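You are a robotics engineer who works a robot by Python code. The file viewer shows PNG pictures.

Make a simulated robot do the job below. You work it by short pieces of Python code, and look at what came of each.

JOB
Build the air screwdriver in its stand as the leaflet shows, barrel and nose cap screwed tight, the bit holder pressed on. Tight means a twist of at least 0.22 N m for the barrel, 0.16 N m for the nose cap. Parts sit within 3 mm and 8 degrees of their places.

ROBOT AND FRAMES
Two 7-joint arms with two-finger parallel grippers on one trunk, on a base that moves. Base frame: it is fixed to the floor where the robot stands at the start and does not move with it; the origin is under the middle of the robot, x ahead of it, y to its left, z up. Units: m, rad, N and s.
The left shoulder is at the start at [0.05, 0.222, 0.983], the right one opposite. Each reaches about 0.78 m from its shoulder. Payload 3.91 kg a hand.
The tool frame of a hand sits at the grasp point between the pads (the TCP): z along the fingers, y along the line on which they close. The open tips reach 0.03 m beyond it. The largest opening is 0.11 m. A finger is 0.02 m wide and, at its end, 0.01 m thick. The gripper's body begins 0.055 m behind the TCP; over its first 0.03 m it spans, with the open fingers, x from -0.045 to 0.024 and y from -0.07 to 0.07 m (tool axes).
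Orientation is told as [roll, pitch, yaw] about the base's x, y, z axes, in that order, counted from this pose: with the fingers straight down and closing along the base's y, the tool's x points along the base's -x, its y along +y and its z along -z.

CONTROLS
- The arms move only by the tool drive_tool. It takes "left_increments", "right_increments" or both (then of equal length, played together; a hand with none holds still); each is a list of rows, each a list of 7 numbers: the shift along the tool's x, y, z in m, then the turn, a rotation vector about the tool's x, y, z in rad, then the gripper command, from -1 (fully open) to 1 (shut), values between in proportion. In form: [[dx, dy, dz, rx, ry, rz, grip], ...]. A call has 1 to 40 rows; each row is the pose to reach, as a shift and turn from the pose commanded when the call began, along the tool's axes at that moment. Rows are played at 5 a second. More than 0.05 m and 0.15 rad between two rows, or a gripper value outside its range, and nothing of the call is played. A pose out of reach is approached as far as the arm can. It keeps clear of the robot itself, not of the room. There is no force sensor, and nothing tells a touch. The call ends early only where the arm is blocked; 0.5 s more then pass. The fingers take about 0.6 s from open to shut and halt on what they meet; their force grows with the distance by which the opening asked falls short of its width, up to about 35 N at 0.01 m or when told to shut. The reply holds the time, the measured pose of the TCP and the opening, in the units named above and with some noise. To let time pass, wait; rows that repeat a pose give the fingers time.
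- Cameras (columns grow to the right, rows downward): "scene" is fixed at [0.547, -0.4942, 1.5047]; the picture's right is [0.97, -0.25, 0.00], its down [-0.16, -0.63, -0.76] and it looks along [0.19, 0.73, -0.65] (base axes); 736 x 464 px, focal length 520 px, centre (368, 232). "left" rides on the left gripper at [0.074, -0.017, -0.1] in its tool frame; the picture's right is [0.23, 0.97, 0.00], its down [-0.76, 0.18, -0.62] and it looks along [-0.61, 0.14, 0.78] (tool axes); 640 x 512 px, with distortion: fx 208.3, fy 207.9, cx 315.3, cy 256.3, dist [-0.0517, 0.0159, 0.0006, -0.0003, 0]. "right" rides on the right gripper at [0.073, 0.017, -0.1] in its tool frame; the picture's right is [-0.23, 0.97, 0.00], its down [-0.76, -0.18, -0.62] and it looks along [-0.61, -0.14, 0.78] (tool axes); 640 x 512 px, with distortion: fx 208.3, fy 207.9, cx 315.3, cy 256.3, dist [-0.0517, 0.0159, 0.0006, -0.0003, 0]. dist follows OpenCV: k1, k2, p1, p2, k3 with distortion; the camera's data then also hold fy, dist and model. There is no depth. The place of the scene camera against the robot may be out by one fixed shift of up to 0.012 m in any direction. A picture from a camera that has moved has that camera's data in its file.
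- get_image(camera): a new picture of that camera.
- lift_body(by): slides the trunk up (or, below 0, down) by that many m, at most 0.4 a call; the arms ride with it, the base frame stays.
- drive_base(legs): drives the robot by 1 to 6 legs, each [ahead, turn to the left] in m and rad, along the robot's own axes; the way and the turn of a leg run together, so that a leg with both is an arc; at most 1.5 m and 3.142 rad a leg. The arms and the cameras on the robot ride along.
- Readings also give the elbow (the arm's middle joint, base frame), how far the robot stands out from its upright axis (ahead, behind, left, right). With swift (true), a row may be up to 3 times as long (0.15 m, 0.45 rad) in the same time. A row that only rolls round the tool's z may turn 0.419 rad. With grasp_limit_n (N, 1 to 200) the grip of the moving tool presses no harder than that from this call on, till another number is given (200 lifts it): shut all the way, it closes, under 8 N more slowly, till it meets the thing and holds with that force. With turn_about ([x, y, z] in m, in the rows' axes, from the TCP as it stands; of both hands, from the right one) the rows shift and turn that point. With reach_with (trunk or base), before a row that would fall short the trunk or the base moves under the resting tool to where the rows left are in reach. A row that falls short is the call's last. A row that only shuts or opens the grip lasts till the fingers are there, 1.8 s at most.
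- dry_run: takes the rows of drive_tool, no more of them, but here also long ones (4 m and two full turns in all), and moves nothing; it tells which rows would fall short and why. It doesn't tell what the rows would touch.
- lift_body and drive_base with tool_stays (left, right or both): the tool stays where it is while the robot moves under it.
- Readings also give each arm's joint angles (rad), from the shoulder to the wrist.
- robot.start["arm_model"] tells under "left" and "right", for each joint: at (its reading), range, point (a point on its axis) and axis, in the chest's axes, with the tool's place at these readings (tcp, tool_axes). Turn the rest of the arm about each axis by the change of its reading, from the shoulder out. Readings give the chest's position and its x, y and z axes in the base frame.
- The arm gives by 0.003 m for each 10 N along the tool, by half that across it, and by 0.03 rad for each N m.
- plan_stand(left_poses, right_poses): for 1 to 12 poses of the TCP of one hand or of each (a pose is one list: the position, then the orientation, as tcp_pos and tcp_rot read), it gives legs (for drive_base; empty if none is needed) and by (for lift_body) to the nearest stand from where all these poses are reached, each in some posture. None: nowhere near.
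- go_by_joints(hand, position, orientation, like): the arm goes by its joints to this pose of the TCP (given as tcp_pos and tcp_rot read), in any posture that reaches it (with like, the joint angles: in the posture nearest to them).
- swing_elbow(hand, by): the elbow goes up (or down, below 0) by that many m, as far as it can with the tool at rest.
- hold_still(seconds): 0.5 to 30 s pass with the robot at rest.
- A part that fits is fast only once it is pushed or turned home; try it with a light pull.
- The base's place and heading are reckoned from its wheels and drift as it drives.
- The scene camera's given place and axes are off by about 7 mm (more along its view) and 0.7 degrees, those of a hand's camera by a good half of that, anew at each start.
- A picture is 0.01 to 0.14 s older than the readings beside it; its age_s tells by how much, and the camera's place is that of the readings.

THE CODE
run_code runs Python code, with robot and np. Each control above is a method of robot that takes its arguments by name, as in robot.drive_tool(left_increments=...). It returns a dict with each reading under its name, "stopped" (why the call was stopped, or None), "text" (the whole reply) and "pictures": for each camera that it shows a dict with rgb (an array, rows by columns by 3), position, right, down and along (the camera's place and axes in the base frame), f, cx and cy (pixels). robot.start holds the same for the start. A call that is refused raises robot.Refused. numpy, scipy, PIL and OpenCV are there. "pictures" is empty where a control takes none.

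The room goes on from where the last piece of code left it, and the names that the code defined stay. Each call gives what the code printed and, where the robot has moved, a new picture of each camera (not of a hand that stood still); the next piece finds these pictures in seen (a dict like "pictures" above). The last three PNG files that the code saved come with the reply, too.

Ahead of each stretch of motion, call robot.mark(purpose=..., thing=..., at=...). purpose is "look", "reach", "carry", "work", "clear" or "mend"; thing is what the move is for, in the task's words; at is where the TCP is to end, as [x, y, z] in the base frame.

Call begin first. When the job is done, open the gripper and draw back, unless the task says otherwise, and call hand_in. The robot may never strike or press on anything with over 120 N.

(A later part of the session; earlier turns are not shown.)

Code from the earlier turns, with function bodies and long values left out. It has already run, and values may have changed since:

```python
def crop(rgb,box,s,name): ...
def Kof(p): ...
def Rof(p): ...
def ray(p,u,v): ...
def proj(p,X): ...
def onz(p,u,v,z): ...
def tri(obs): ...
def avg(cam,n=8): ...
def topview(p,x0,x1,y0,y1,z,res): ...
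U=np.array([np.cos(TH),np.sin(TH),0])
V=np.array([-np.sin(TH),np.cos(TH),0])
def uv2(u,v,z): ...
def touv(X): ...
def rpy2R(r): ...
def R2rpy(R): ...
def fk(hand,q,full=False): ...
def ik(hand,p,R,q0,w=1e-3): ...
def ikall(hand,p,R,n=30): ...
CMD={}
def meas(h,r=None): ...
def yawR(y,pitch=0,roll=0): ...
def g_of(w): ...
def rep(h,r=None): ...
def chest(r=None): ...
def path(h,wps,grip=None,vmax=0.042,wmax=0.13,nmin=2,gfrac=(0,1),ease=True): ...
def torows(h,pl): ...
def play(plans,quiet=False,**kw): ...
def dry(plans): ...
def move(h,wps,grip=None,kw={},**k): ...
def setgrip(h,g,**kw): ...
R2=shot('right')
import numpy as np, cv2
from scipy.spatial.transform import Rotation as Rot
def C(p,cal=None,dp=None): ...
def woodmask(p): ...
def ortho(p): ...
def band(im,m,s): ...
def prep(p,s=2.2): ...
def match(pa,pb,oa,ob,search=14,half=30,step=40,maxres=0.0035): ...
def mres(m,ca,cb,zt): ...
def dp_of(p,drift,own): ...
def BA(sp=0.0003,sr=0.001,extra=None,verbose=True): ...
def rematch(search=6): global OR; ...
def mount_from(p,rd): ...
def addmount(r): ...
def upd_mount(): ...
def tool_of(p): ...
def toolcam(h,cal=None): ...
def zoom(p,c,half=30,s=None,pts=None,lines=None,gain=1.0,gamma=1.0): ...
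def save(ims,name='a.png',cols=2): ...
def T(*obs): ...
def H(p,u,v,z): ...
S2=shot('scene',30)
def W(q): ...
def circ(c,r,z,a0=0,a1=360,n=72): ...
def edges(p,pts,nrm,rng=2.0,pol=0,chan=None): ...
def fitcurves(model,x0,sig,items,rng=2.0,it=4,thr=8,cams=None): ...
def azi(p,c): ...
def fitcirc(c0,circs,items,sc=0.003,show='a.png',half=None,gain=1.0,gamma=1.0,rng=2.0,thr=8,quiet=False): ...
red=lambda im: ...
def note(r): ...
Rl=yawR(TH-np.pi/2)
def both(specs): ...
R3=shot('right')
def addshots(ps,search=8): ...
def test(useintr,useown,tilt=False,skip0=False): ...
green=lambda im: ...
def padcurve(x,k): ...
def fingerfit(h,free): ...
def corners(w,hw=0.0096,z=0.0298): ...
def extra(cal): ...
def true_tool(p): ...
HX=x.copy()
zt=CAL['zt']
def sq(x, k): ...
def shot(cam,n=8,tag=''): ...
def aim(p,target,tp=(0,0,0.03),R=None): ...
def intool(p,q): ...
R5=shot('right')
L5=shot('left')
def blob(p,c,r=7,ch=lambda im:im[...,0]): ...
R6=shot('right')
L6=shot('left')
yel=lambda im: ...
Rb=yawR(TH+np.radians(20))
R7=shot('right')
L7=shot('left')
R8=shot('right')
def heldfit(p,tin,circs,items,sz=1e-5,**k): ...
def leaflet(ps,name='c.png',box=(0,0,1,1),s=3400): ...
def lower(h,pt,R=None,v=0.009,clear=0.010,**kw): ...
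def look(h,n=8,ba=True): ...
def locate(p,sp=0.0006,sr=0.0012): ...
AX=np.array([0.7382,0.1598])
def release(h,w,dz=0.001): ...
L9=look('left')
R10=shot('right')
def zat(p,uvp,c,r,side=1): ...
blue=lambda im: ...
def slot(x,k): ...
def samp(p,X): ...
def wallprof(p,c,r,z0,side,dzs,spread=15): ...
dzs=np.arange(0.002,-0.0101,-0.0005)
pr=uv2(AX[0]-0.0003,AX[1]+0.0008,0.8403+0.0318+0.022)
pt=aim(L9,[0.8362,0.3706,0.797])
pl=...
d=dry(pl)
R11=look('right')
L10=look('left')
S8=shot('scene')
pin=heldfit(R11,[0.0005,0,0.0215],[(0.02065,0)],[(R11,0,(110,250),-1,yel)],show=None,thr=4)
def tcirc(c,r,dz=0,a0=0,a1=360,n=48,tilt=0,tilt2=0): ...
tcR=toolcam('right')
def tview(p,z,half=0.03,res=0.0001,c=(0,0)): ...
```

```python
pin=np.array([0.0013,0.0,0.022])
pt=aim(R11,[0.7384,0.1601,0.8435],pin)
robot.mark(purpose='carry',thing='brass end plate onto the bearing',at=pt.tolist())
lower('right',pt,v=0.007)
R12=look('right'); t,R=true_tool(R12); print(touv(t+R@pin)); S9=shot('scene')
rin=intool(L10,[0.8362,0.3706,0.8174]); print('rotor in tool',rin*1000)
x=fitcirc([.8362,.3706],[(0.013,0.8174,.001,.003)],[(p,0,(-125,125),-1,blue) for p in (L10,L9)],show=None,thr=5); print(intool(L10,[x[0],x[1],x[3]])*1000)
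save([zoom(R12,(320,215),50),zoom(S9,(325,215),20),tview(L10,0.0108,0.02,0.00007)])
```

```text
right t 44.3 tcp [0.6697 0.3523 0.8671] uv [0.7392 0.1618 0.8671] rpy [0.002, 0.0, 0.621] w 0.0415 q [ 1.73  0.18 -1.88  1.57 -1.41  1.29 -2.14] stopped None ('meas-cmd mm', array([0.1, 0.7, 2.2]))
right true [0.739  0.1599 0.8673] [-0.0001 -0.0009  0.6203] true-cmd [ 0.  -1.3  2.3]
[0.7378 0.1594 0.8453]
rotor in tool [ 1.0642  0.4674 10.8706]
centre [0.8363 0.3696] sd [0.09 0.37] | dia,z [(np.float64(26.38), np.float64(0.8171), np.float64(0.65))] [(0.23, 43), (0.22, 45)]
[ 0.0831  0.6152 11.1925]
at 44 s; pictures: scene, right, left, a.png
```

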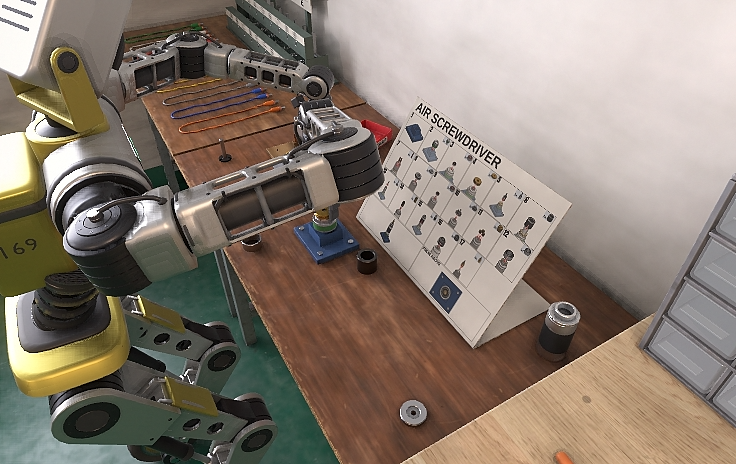

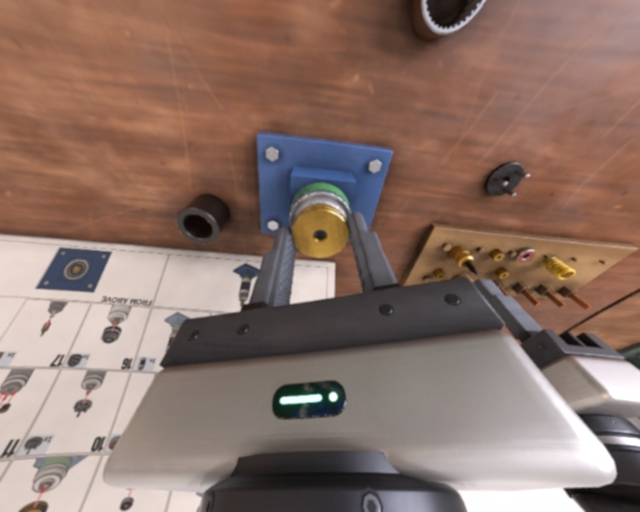

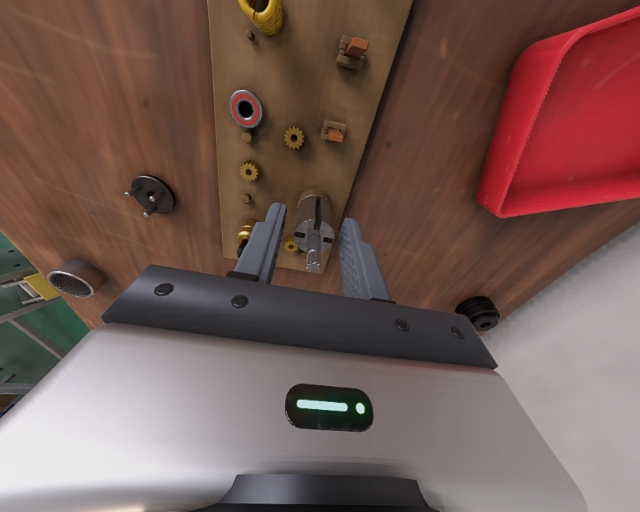

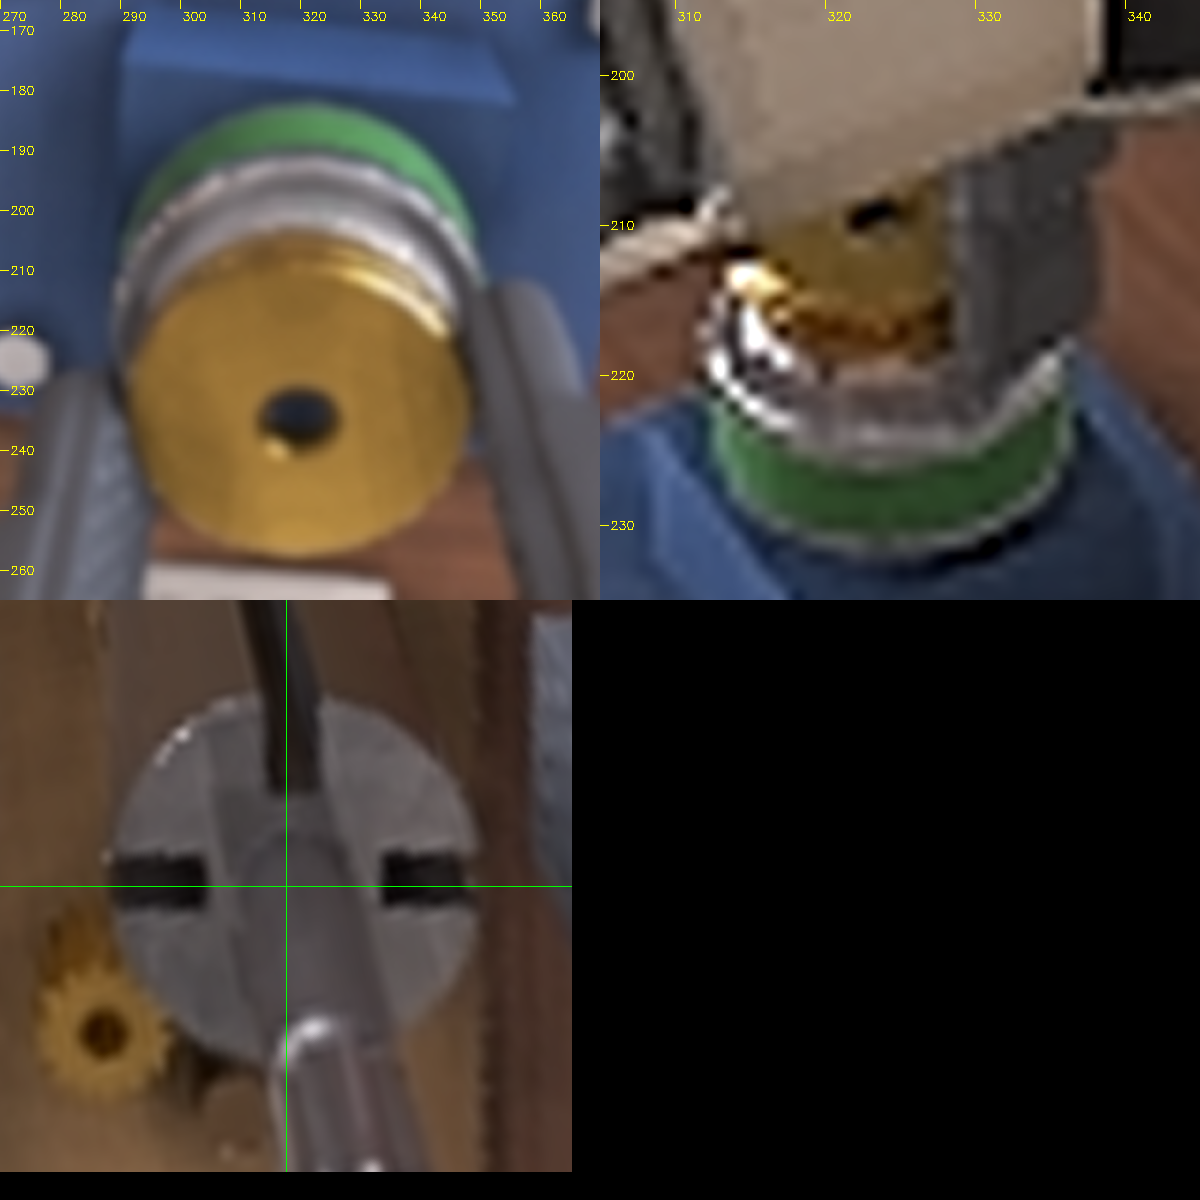

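```python
CY=fitcirc([.7735,.0435],[(0.0145,0.795,.002,.004),(0.0205,zt,.002,.0003)],[(p,0,(-100,100),1) for p in (R5,R6,R11,R12,R2)]+[(p,1,(-60,60),1) for p in (R5,R6,R11,R12,R2)],rng=3,thr=4)
robot.mark(purpose='reach',thing='rotor',at=CMD['left'][0].tolist())
setgrip('left',1.0,grasp_limit_n=15)
p0=CMD['right'][0]
robot.mark(purpose='clear',thing='brass end plate',at=(p0+[0,0,0.03]).tolist())
play({'right':[(p0+[0,0,0.001],Rb,g_of(0.056)),(p0+[0,0,0.002],Rb,g_of(0.056))]},quiet=True)
pt=uv2(CY[0]-0.0003,CY[1]+0.001,0.8055)
robot.mark(purpose='reach',thing='cylinder',at=pt.tolist())
pl=both({'right':dict(wps=[(p0+[0,0,0.028],Rb),(uv2(0.762,0.085,0.893),Rb),(pt+[0,0,0.045],Rb),(pt,Rb)],vmax=0.028),
         'left':dict(wps=[(CMD['left'][0]+[0,0,0.03],Rl),(uv2(0.82,0.372,0.925),Rl)],vmax=0.02)})
play(pl)
R13=look('right'); L11=look('left'); S10=shot('scene')
x=fitcirc(CY,[(CY[2],CY[3],1e-4,3e-4),(CY[4],zt,1e-4,.0003)],[(R13,0,(-100,100),1),(R13,1,(-60,60),1)],show=None,thr=4); print(intool(R13,[x[0],x[1],CY[3]])*1000)
save([zoom(R13,(320,230),45,gain=1.5),zoom(L11,(315,230),45)],'b.png')
```

```text
centre [0.7737 0.0433] sd [0.07 0.04] | dia,z [(np.float64(28.12), np.float64(0.7965), np.float64(0.13)), (np.float64(41.14), np.float64(0.7613), np.float64(0.31))] [(0.16, 48), (0.39, 48), (0.17, 48), (0.21, 48), (0.26, 47), (0.16, 48), (0.1, 48), (0.26, 48), (0.23, 48), (0.22, 48)]
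left t 45.7 tcp [0.7058 0.5801 0.8268] uv [0.8345 0.3718 0.8268] rpy [-0.002, 0.001, -1.305] w 0.0251 q [ 1.45  0.66 -1.64  1.36  1.51 -1.42 -0.87] stopped None ('meas-cmd mm', array([-0.7, -0.2, -0.8]))
right t 48.7 tcp [0.7334 0.2474 0.8072] uv [0.7728 0.0438 0.8072] rpy [0.0, 0.0, 0.621] w 0.0565 q [ 1.61  0.47 -1.97  1.61 -1.54  1.19 -2.36] stopped None ('meas-cmd mm', array([-0.5, -0.7,  1.7]))
left t 48.7 tcp [0.6929 0.5762 0.9258] uv [0.821  0.3715 0.9258] rpy [-0.002, 0.0, -1.303] w 0.0251 q [ 1.6   0.72 -1.55  1.48  1.59 -1.61 -0.82] stopped None ('meas-cmd mm', array([ 1.1, -0.2,  0.8]))
right true [0.7737 0.0428 0.8059] [-0.0006 -0.0002  0.6202] true-cmd [ 0.3 -1.5  0.4]
left true [0.8211 0.37   0.9257] [-0.0015  0.0026 -1.3048] true-cmd [ 1.1 -2.   0.7]
centre [0.7747 0.0429] sd [0.21 0.06] | dia,z [(np.float64(27.92), np.float64(0.7946), np.float64(0.34)), (np.float64(41.16), np.float64(0.759), np.float64(0.42))] [(0.17, 48), (0.1, 47)]
[-0.9226 -0.2488  9.4229]
at 49 s; pictures: scene, right, left, a.png, b.png
```

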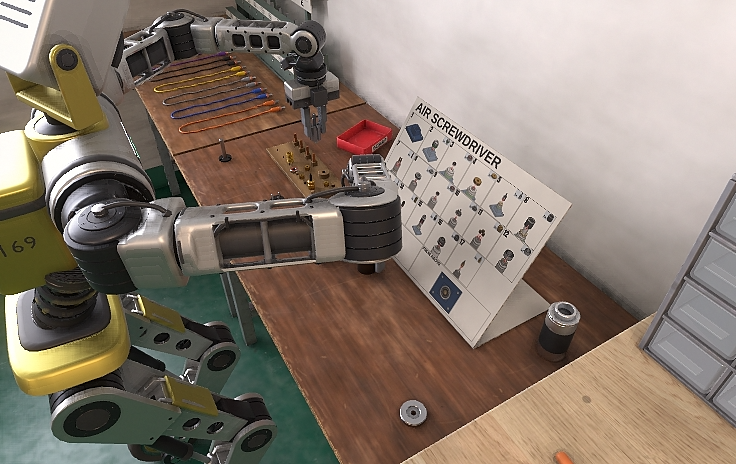

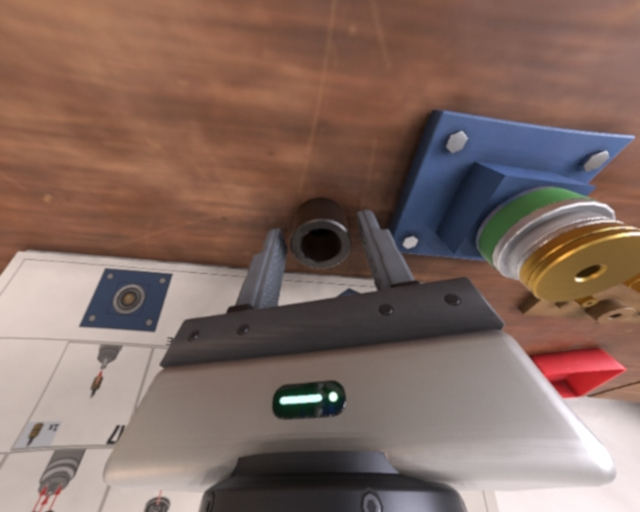

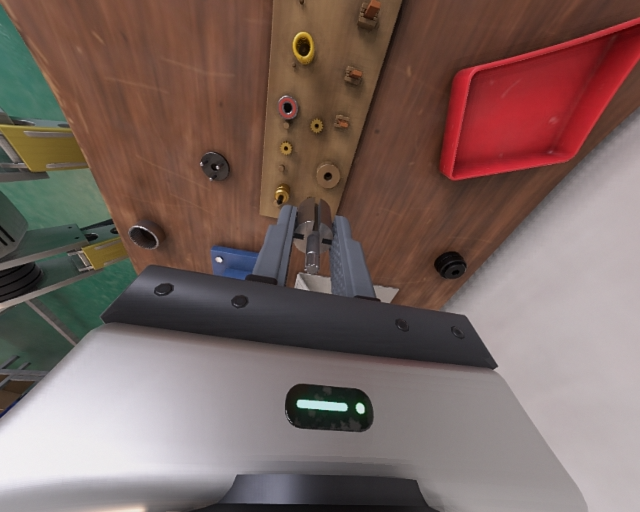

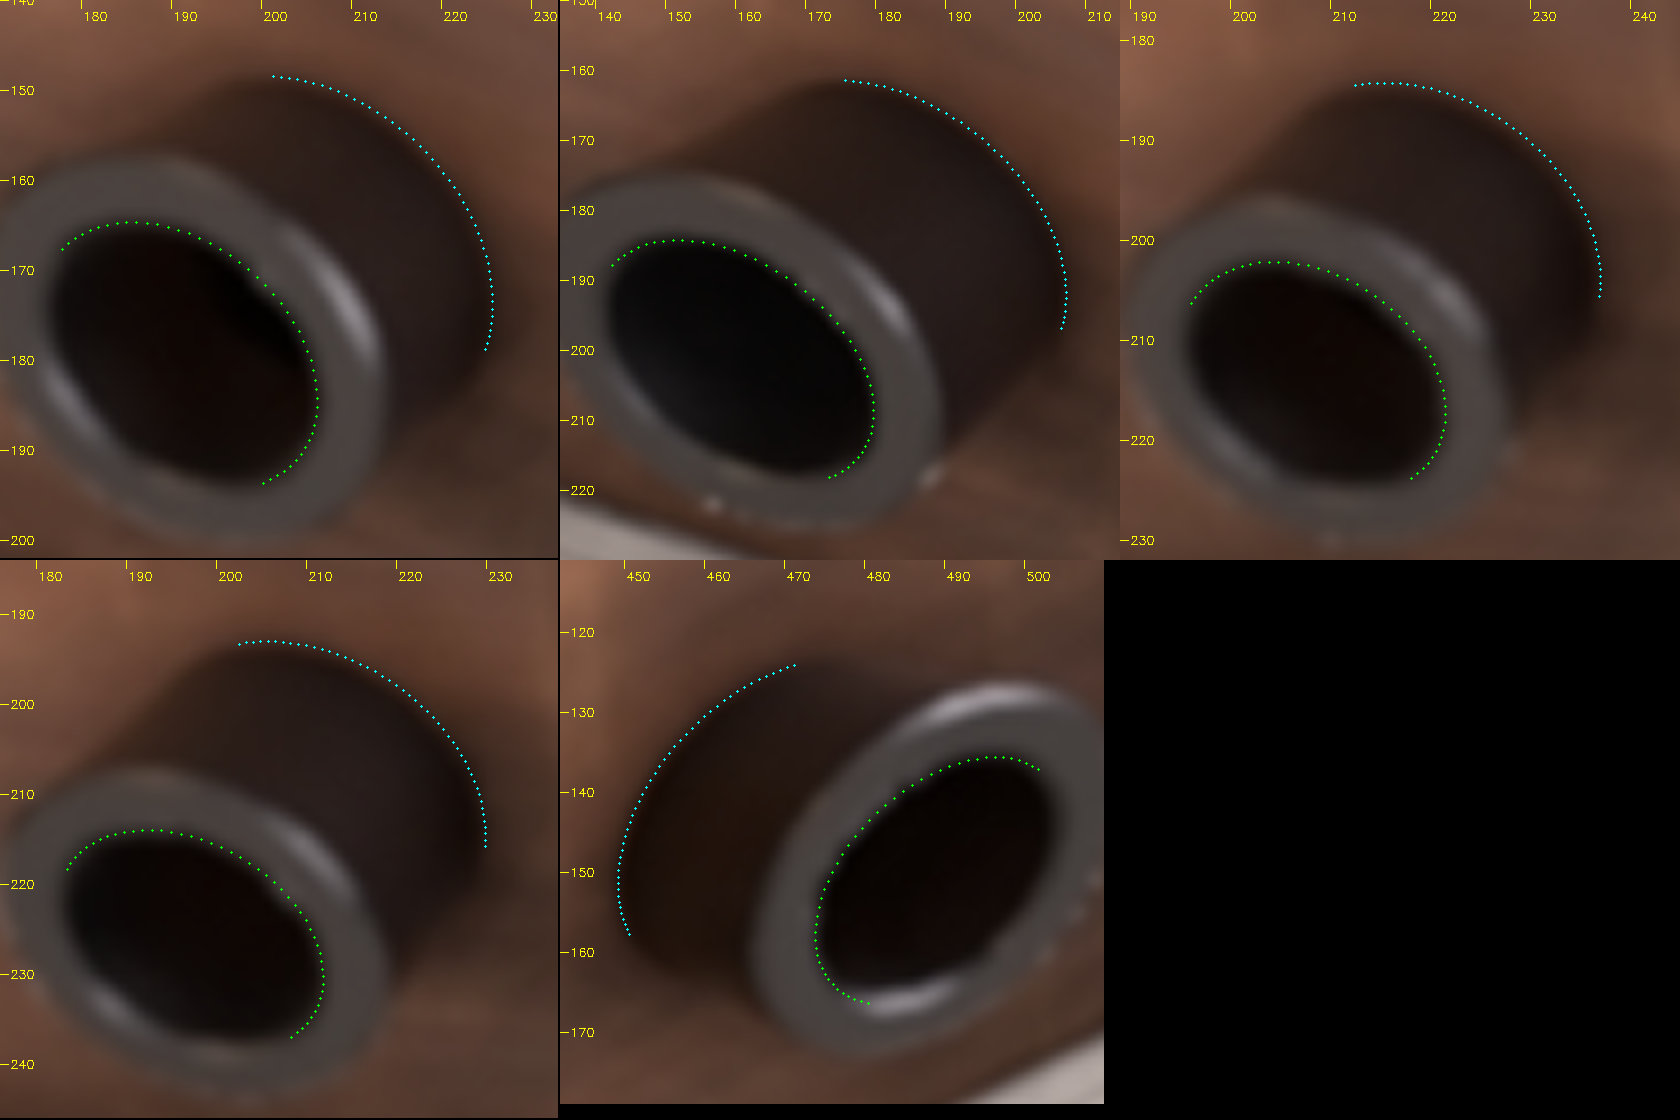

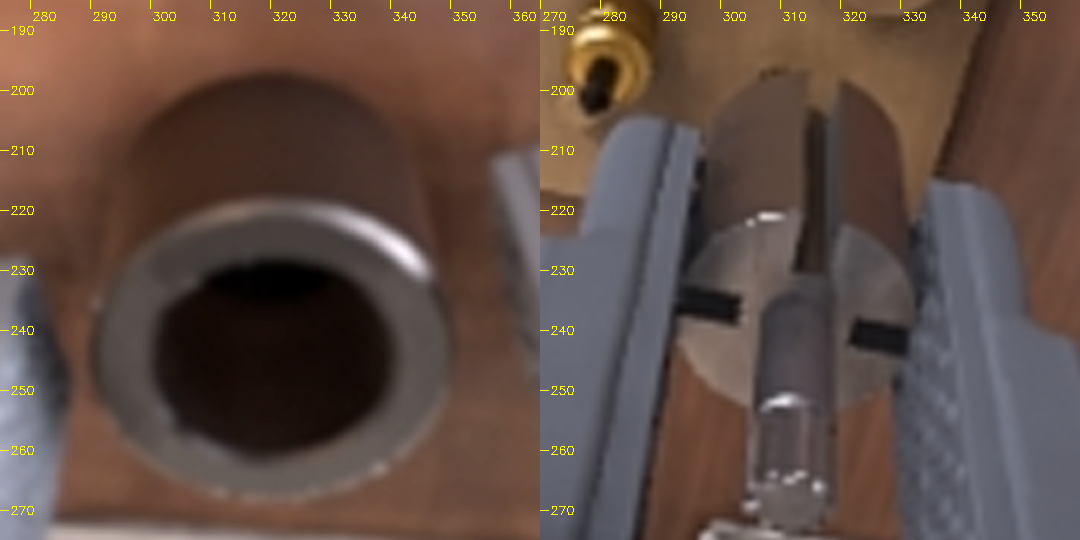

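```python
def predict(h,p,R,X):
    tc=toolcam(h); return proj(tc,(np.atleast_2d(X)-p)@R)
RWAIT=uv2(0.70,-0.055,0.925)
print(predict('right',RWAIT,Rb,W([[*AX,0.845],[*AX,0.865],[*AX,0.885]])))
setgrip('right',1.0,grasp_limit_n=20)
pt=uv2(AX[0]-0.0009,AX[1]+0.0012,0.926)
pl=both({'right':dict(wps=[(CMD['right'][0]+[0,0,0.03]-V*0.012,Rb),(uv2(0.73,-0.035,0.90),Rb),(RWAIT,Rb)]),
         'left':dict(wps=[(uv2(0.79,0.30,0.935),Rl),(pt,Rl)],vmax=0.028)})
d=dry(pl); print(len(pl['left']),d); assert 'every row' in d
robot.mark(purpose='carry',thing='rotor to the brass plate (left); right lifts the cylinder',at=pt.tolist())
play(pl)
L12=look('left'); R14=look('right'); S11=shot('scene')
save([zoom(L12,(315,215),50),zoom(R14,proj(C(R14),W([*AX,.865]))[0],50)])
```

```text
[[496.769  255.1836]
 [509.066  266.4755]
 [523.2042 279.4177]]
right t 50.2 tcp [0.733  0.2477 0.8074] uv [0.7725 0.0442 0.8074] rpy [0.0, 0.0, 0.62] w 0.0409 q [ 1.61  0.47 -1.97  1.61 -1.54  1.19 -2.36] stopped None ('meas-cmd mm', array([-0.9, -0.4,  1.9]))
11 every row is in reach
right t 52.8 tcp [0.6898 0.1341 0.9259] uv [ 0.7006 -0.0539  0.9259] rpy [0.001, 0.0, 0.621] w 0.0409 q [ 1.94  0.93 -1.94  2.06 -1.41  1.41 -2.4 ] stopped None ('meas-cmd mm', array([0.3, 1.2, 0.9]))
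left t 52.8 tcp [0.6694 0.3505 0.9264] uv [0.7384 0.1602 0.9264] rpy [-0.002, 0.002, -1.303] w 0.0251 q [ 1.62  0.28 -1.56  1.63  1.62 -1.6  -0.23] stopped None ('meas-cmd mm', array([ 1.3, -0.5,  0.4]))
left true [0.7379 0.1595 0.9257] [-0.0023  0.0019 -1.3057] true-cmd [ 0.6 -1.5 -0.3]
right true [ 0.7009 -0.0551  0.9259] [-0.0007 -0.0004  0.6199] true-cmd [ 0.9 -0.1  0.9]
at 53 s; pictures: scene, right, left, a.png
```

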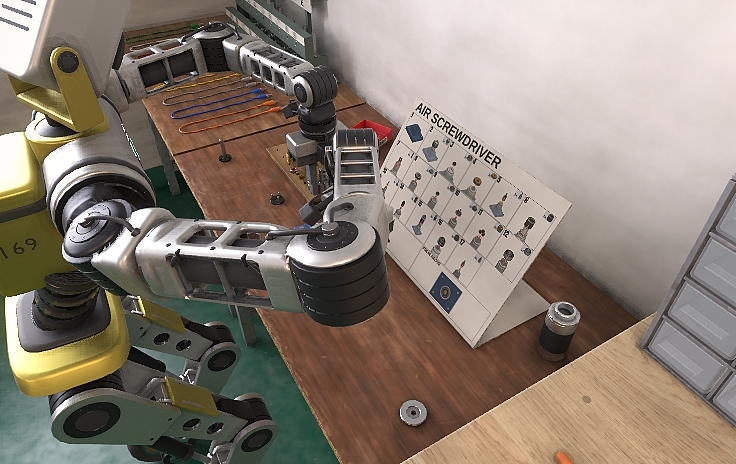

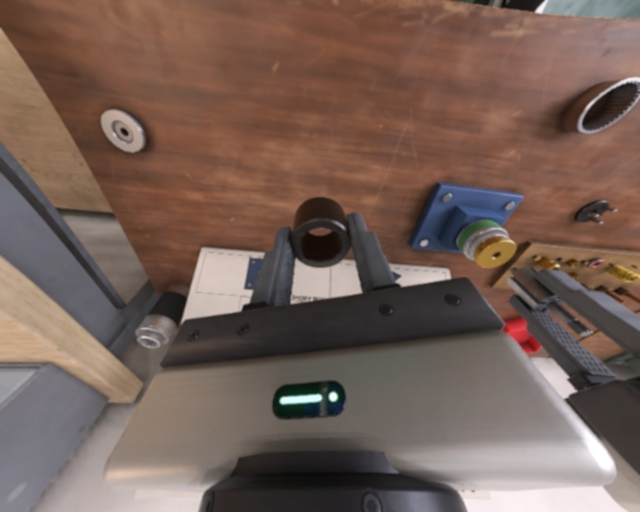

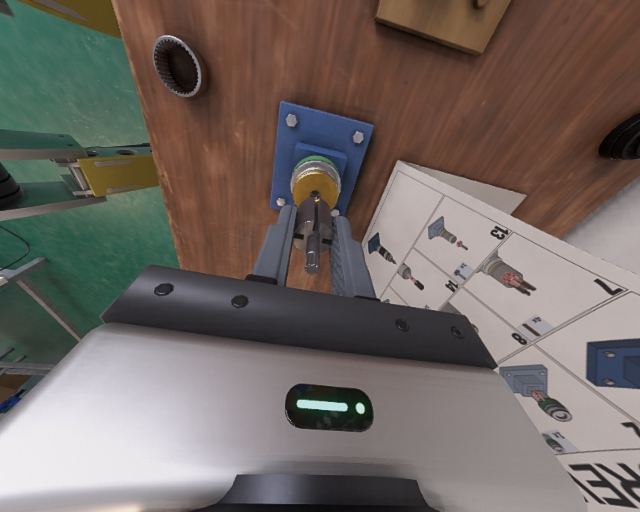

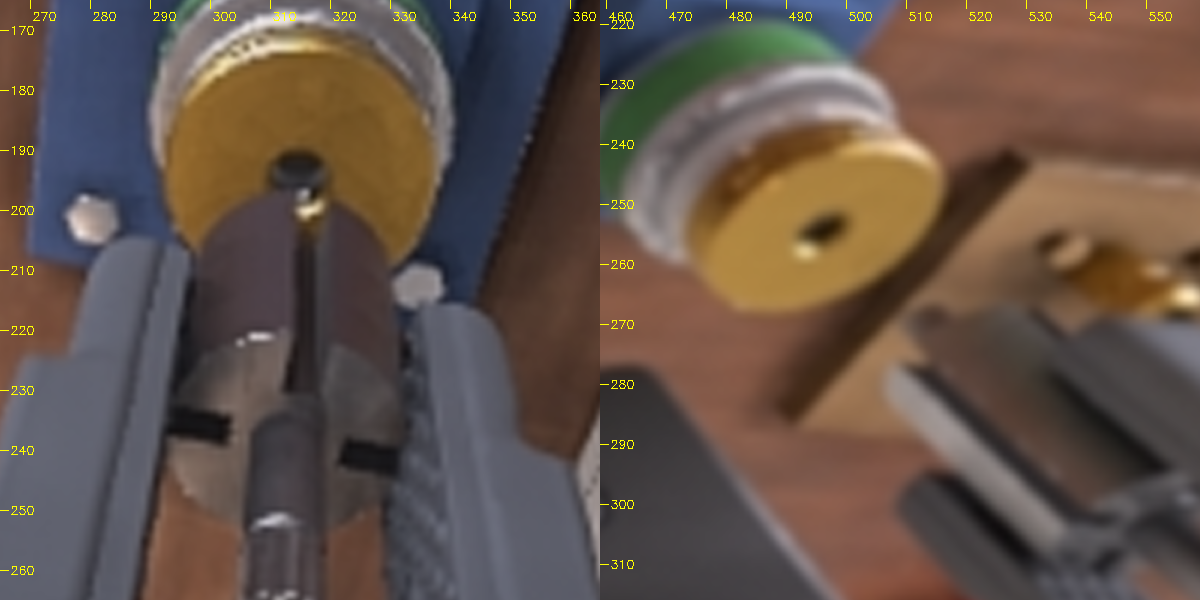

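```python
tcL=toolcam('left')
def rotor_model(x,k):  # x: top centre (3), yaw, bottom centre x,y, length, r, slot half width, slot root
    if k[0]=='b': return tcirc([x[4],x[5],x[2]],x[7],x[6],k[1],k[2],20)
    if k[0]=='t': return tcirc(x[:3],x[7],0,k[1],k[2],20)
    a=x[3]+k[1]*np.pi/2; n=np.array([np.cos(a),np.sin(a),0]); t=np.array([-n[1],n[0],0])
    if k[0]=='s': return x[:3]+np.linspace(0.0075,0.0115,8)[:,None]*n+k[2]*x[8]*t
    return x[:3]+x[9]*n+np.linspace(-.6,.6,5)[:,None]*x[8]*t
def rotor_items(p): return [(p,('b',-60,-12),0),(p,('b',12,60),0),(p,('t',-75,-15),0),(p,('t',15,75),0),(p,('t',110,135),0),(p,('t',205,250),0)]+[(p,('s',k,s),0) for k in (0,1,3) for s in(-1,1)]+[(p,('r',k),0) for k in (0,1,3)]
res={}
for p,x0 in ((L10,[.0002,.0006,.0108,0,.0002,.0006,.038,.013,.0018,.0062]),(L11,[-.0006,0,.0108,0,-.0006,0,.038,.013,.0018,.0062]),(L12,[-.0006,0,.0108,0,-.0006,0,.038,.013,.0018,.0062])):
    x,sd,rms=fitcurves(rotor_model,x0,[.002,.002,1e-5,.1,.002,.002,1e-5,2e-4,3e-4,3e-4],rotor_items(p),cams=[tcL]*15,thr=4); res[p['id']]=x; print(p['id'],(x*1000).round(2),[r[0] for r in rms])
PL=fitcirc(AX,[(0.0207,0.8445,2e-4,.001),(0.0044,0.8453,3e-4,.001)],[(L12,0,(75,120),-1,yel),(L12,0,(-120,-75),-1,yel),(L12,1,(-100,100),1,yel),(R14,0,(100,260),-1,yel),(R14,1,(-100,100),1,yel),(R13,1,(-100,100),1,yel)],thr=4,show='b.png')
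t,R=true_tool(L12); x=res[L12['id']]; cb=touv(t+R@np.array([x[4],x[5],x[2]+x[6]])); print('rotor bottom',cb)
save([tview(L10,0.0108,0.02,0.00007),tview(L12,0.0108,0.02,0.00007),zoom(R14,(520,280),25,gain=1.4,lines=[proj(C(R14),circ(cb,0.013,cb[2])),proj(C(R14),circ(cb,0.0038,cb[2]-0.008,n=24)),proj(C(R14),circ(cb,0.013,cb[2]+0.038))]),zoom(L12,(314,215),25,lines=[proj(tcL,rotor_model(x,i[1])) for i in rotor_items(L12)])])
```

```text
30 [  0.36   0.55  10.8  -10.68   0.41   1.7   38.    13.14   1.91   6.09] [0.44, 0.41, 0.32, 0.15, 0.11, 0.29, 0.07, 0.06, 0.09, 0.12, 0.08, 0.11, 0.08, 0.01, 0.08]
36 [-0.77  0.08 10.8  -5.4  -1.4   0.25 38.   13.17  1.95  6.1 ] [0.36, 0.12, 0.25, 0.17, 0.27, 0.17, 0.08, 0.09, 0.07, 0.08, 0.12, 0.11, 0.18, 0.07, 0.12]
38 [-0.76  0.08 10.8  -5.61 -1.54  0.36 38.   13.17  1.97  6.1 ] [0.08, 0.08, 0.29, 0.22, 0.67, 0.26, 0.06, 0.2, 0.12, 0.08, 0.17, 0.12, 0.22, 0.11, 0.13]
centre [0.7384 0.1595] sd [0.05 0.09] | dia,z [(np.float64(41.42), np.float64(0.8451), np.float64(0.15)), (np.float64(9.08), np.float64(0.8451), np.float64(0.09))] [(0.11, 48), (0.12, 48), (0.1, 48), (0.09, 48), (0.26, 45), (0.23, 38)]
rotor bottom [0.7382 0.1581 0.8769]
at 53 s; pictures: b.png, a.png
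```

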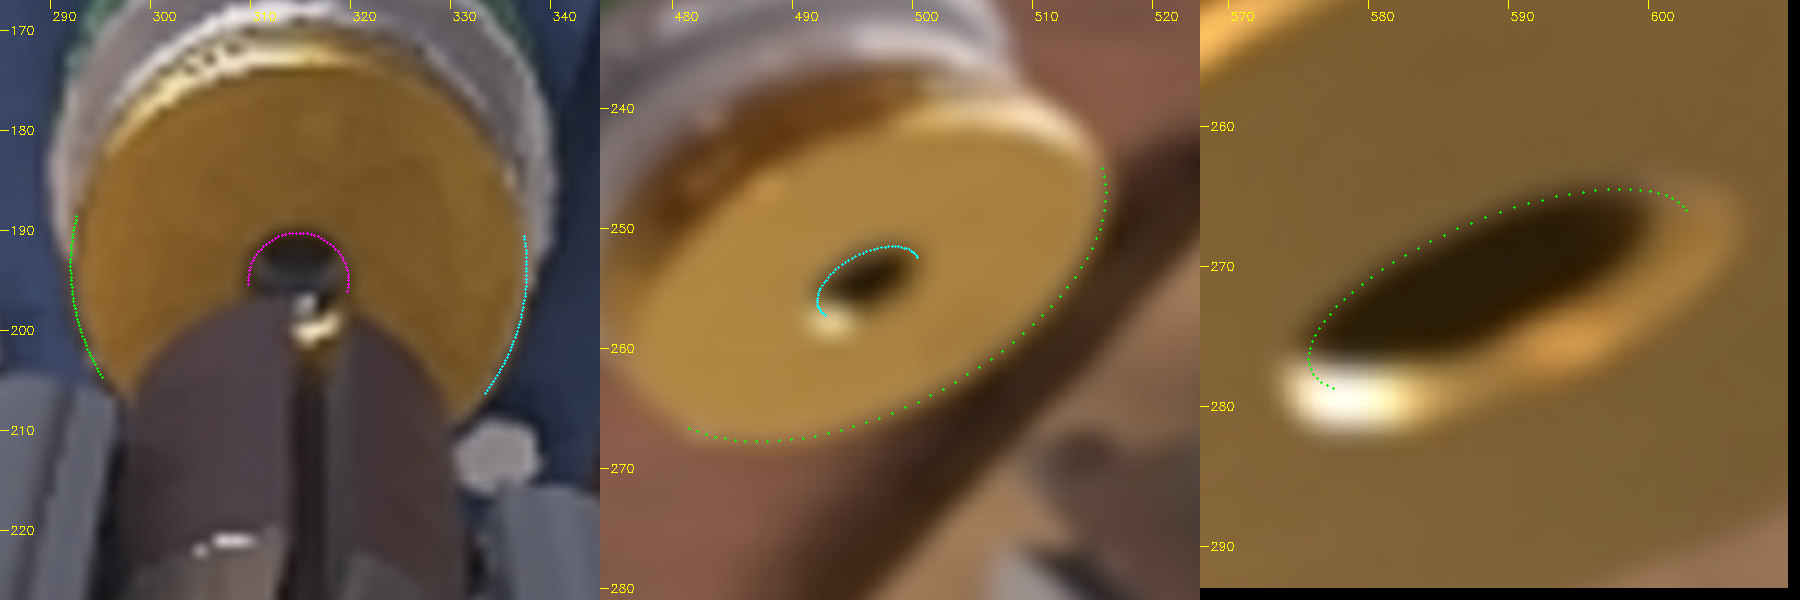

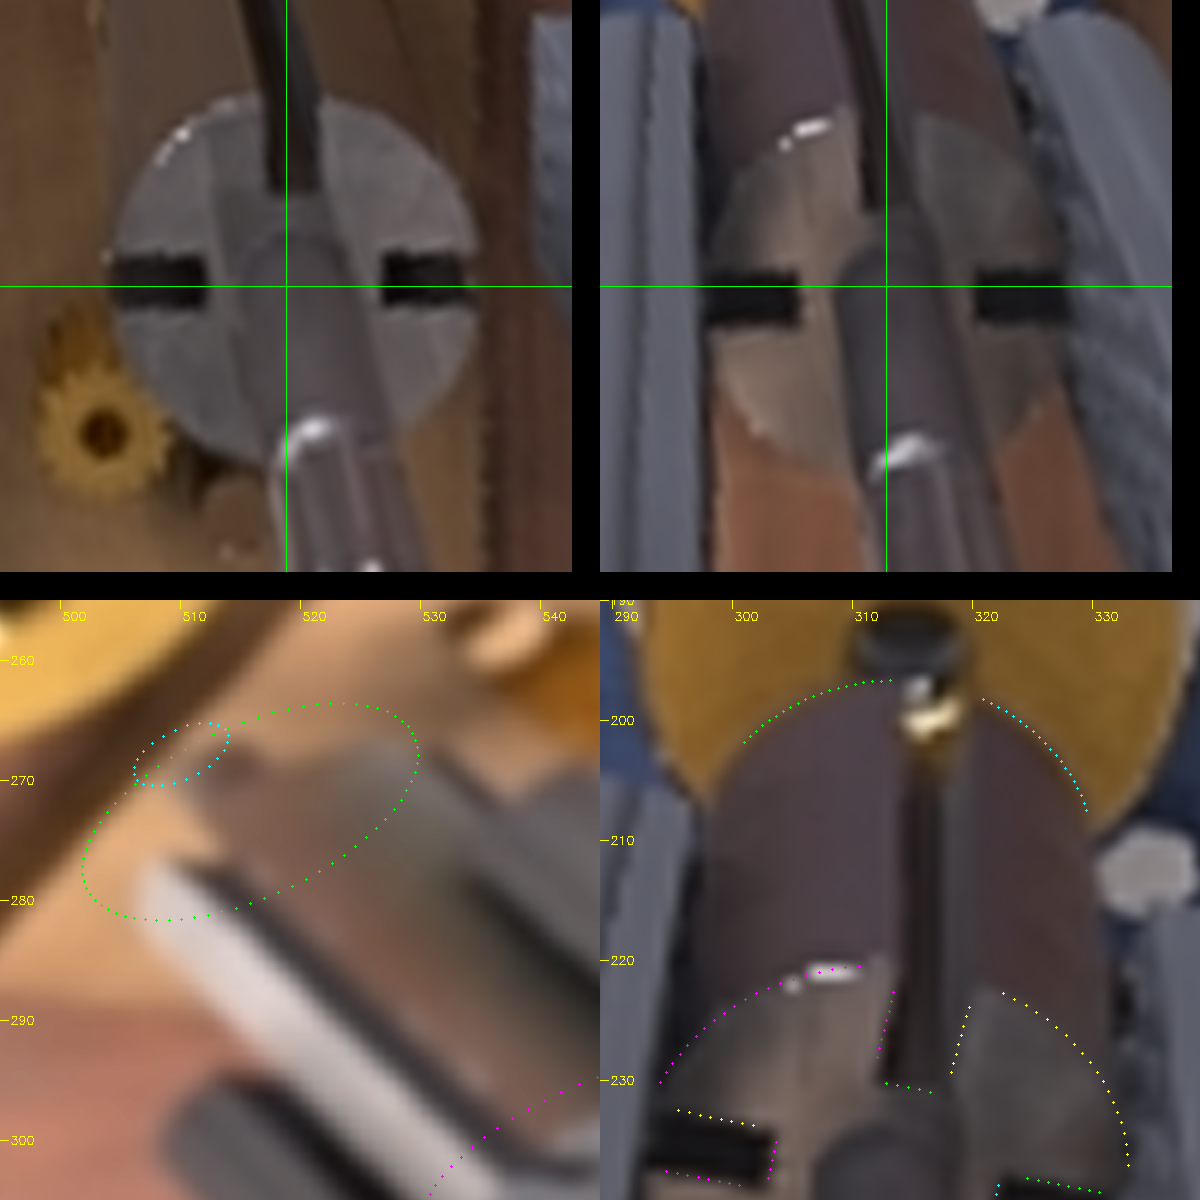

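```python
tL,RL=true_tool(L12)
def rw(x,k):
    if k[0]=='bw': return circ(touv(tL+RL@np.array([x[4],x[5],x[2]+x[6]])),x[7],touv(tL+RL@np.array([x[4],x[5],x[2]+x[6]]))[2],k[1],k[2],20)
    if k[0]=='sil':
        c0=tL+RL@x[:3]; c1=tL+RL@np.array([x[4],x[5],x[2]+x[6]]); a=np.radians(k[1]); n=U*np.cos(a)+V*np.sin(a); s=np.linspace(0.3,.95,12)[:,None]
        return c0+s*(c1-c0)+x[7]*n
    return tL+rotor_model(x,k)@RL.T
aR=azi(R14,AX); print(aR)
its=rotor_items(L12)+[(R14,('bw',aR-5,aR+30),0),(R14,('bw',aR+60,aR+85),0),(R14,('bw',aR-60,aR-35),0),(R14,('sil',aR+86),0)]
x,sd,rms=fitcurves(rw,[-.0002,0.0001,.0099,-.005,-.0002,0.0001,.0355,.01317,.00195,.0061],[.002,.001,.002,.1,.002,.001,.003,1e-4,3e-4,3e-4],its,thr=4); print((x*1000).round(2),(sd*1000).round(2),[r[0] for r in rms])
cb=touv(tL+RL@np.array([x[4],x[5],x[2]+x[6]])); print(cb); RIN=x
save([zoom(R14,(525,285),30,gain=1.4),zoom(R14,(525,285),30,gain=1.4,lines=[proj(C(R14),rw(x,i[1])) for i in its[-4:]]+[proj(C(R14),circ(cb,0.0038,cb[2]-0.008,n=24)),proj(C(R14),circ(cb,0.013,cb[2]+x[6]))])])
```

```text
-117.55836462612069
[-0.65  0.07 10.63 -6.01  0.2  -0.   33.69 13.16  1.97  6.09] [0.23 0.06 0.36 5.8  0.08 0.09 0.41 0.04 0.05 0.09] [0.16, 0.07, 0.29, 0.26, 0.7, 0.26, 0.07, 0.18, 0.15, 0.08, 0.16, 0.11, 0.24, 0.07, 0.14, 0.03, 0.08, 0.23, 0.11]
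[0.7378 0.1598 0.8814]
at 53 s; pictures: a.png
```

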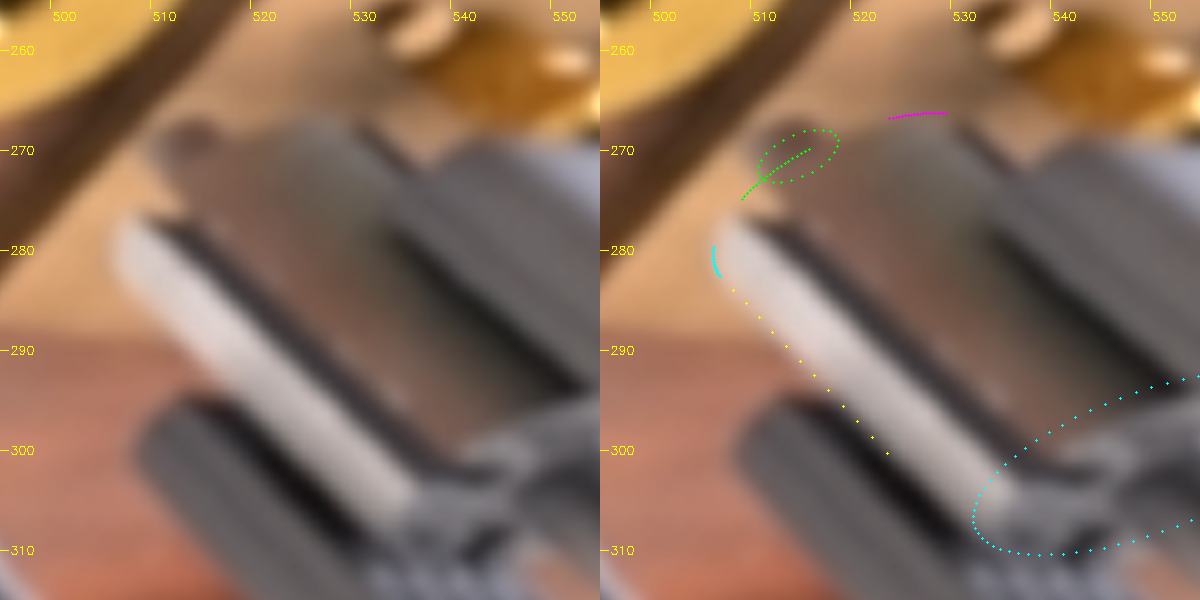

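```python
rb=np.array([-0.0002,0.0,0.0448])
pt=aim(L12,[0.7383,0.1596,0.8435],rb)
robot.mark(purpose='carry',thing='rotor into the brass plate and bearing',at=pt.tolist())
lower('left',pt,v=0.007,clear=0.02)
L13=look('left'); R15=look('right'); t,R=true_tool(L13); print(touv(t+R@rb))
x,sd,rms=fitcurves(rotor_model,res[L12['id']],[.002,.002,1e-5,.1,.002,.002,1e-5,2e-4,3e-4,3e-4],rotor_items(L13),cams=[tcL]*15,thr=4); print((x*1000).round(2))
save([zoom(L13,(315,220),45),zoom(R15,proj(C(R15),W([*AX,.86]))[0],35,gain=1.3)])
```

```text
left t 54.7 tcp [0.6694 0.3506 0.8903] uv [0.7385 0.1602 0.8903] rpy [-0.002, 0.002, -1.303] w 0.0251 q [ 1.56  0.28 -1.61  1.62  1.56 -1.53 -0.24] stopped None ('meas-cmd mm', array([ 0.9, -0.8,  1.7]))
left true [0.7387 0.1596 0.8903] [-0.0026  0.0002 -1.3049] true-cmd [ 0.9 -1.6  1.7]
right true [ 0.7006 -0.0552  0.9261] [-0.001  -0.0014  0.6198] true-cmd [ 0.6 -0.2  1.1]
[0.7386 0.1594 0.8455]
[-0.77  0.07 10.8  -5.59 -2.09  0.02 38.   13.21  1.97  6.1 ]
at 55 s; pictures: scene, left, a.png
```

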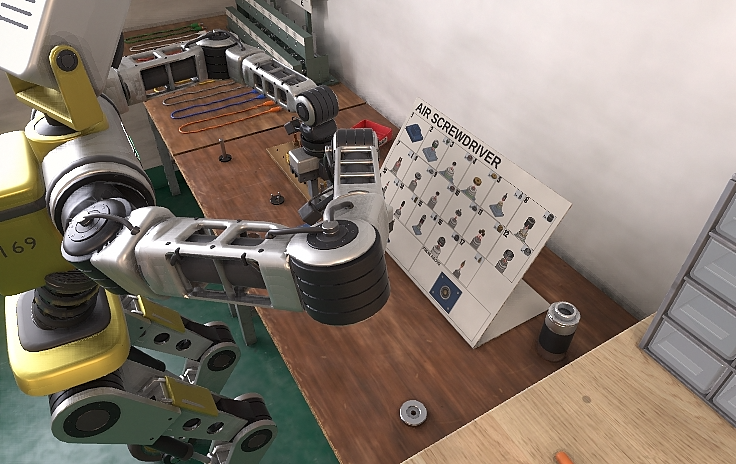

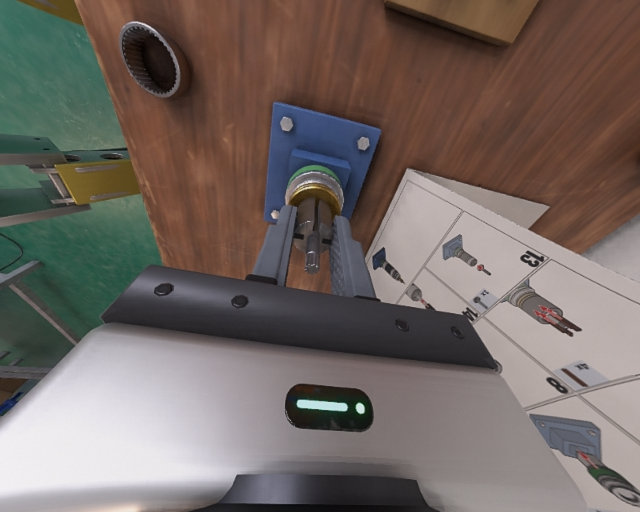

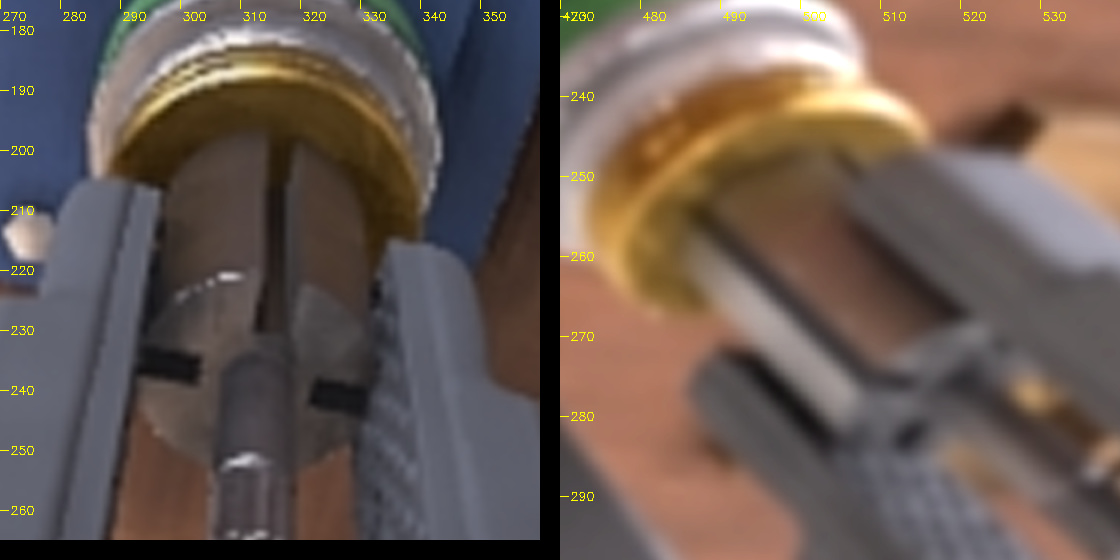

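```python
BA(sp=0.0006,sr=0.0012,extra=extra)
ims=[]
for p,vs in ((L10,(0.41,0.455)),(L9,(0.41,0.455)),(L11,(0.41,0.455)),(L5,(0.545,)),(L6,(0.545,0.5))):
    for v in vs: ims.append(zoom(p,proj(C(p),W([.835,v,.795]))[0],22,s=10,gain=1.5))
save(ims,cols=3)
```

```text
median res 1.43 n 17964
left [ 2.9   2.09 -0.32 -4.28 -5.84 -5.05] sd [0.09 0.08 0.15 0.37 0.47 0.49]
right [-3.22 -2.52 -8.92 -2.46 -1.6   1.16] sd [0.09 0.08 0.16 0.39 0.46 0.48]
scene [ 4.97 -9.32  3.38 -0.88 -8.48 -4.57] sd [0.56 0.51 0.59 0.48 0.48 0.42]
zt 0.75979 0.0002 drift {0: array([-0.41,  8.16,  8.19])}
27 right [ 0.04  0.5  -0.23 -1.81 -0.18  0.59]
29 right [ 0.01  0.38 -0.84 -0.37 -1.07 -0.94]
30 left [ 0.66 -1.1  -0.15  0.74  1.55 -1.28]
33 right [-0.69 -0.97  1.32 -1.11  0.44  1.87]
35 right [-0.44 -1.43  0.75 -0.34  0.16 -1.5 ]
36 left [-0.91 -0.28 -0.19  2.32 -0.49  0.14]
38 left [ 0.83 -0.2  -0.05  0.77 -0.63 -1.  ]
39 right [-1.05  0.29  0.67  1.43  0.25  0.22]
41 left [ 0.23  1.3  -0.22  0.85 -0.56 -0.61]
42 right [-1.22  0.36  0.63  1.14  0.1   0.45]
at 55 s; pictures: a.png
```

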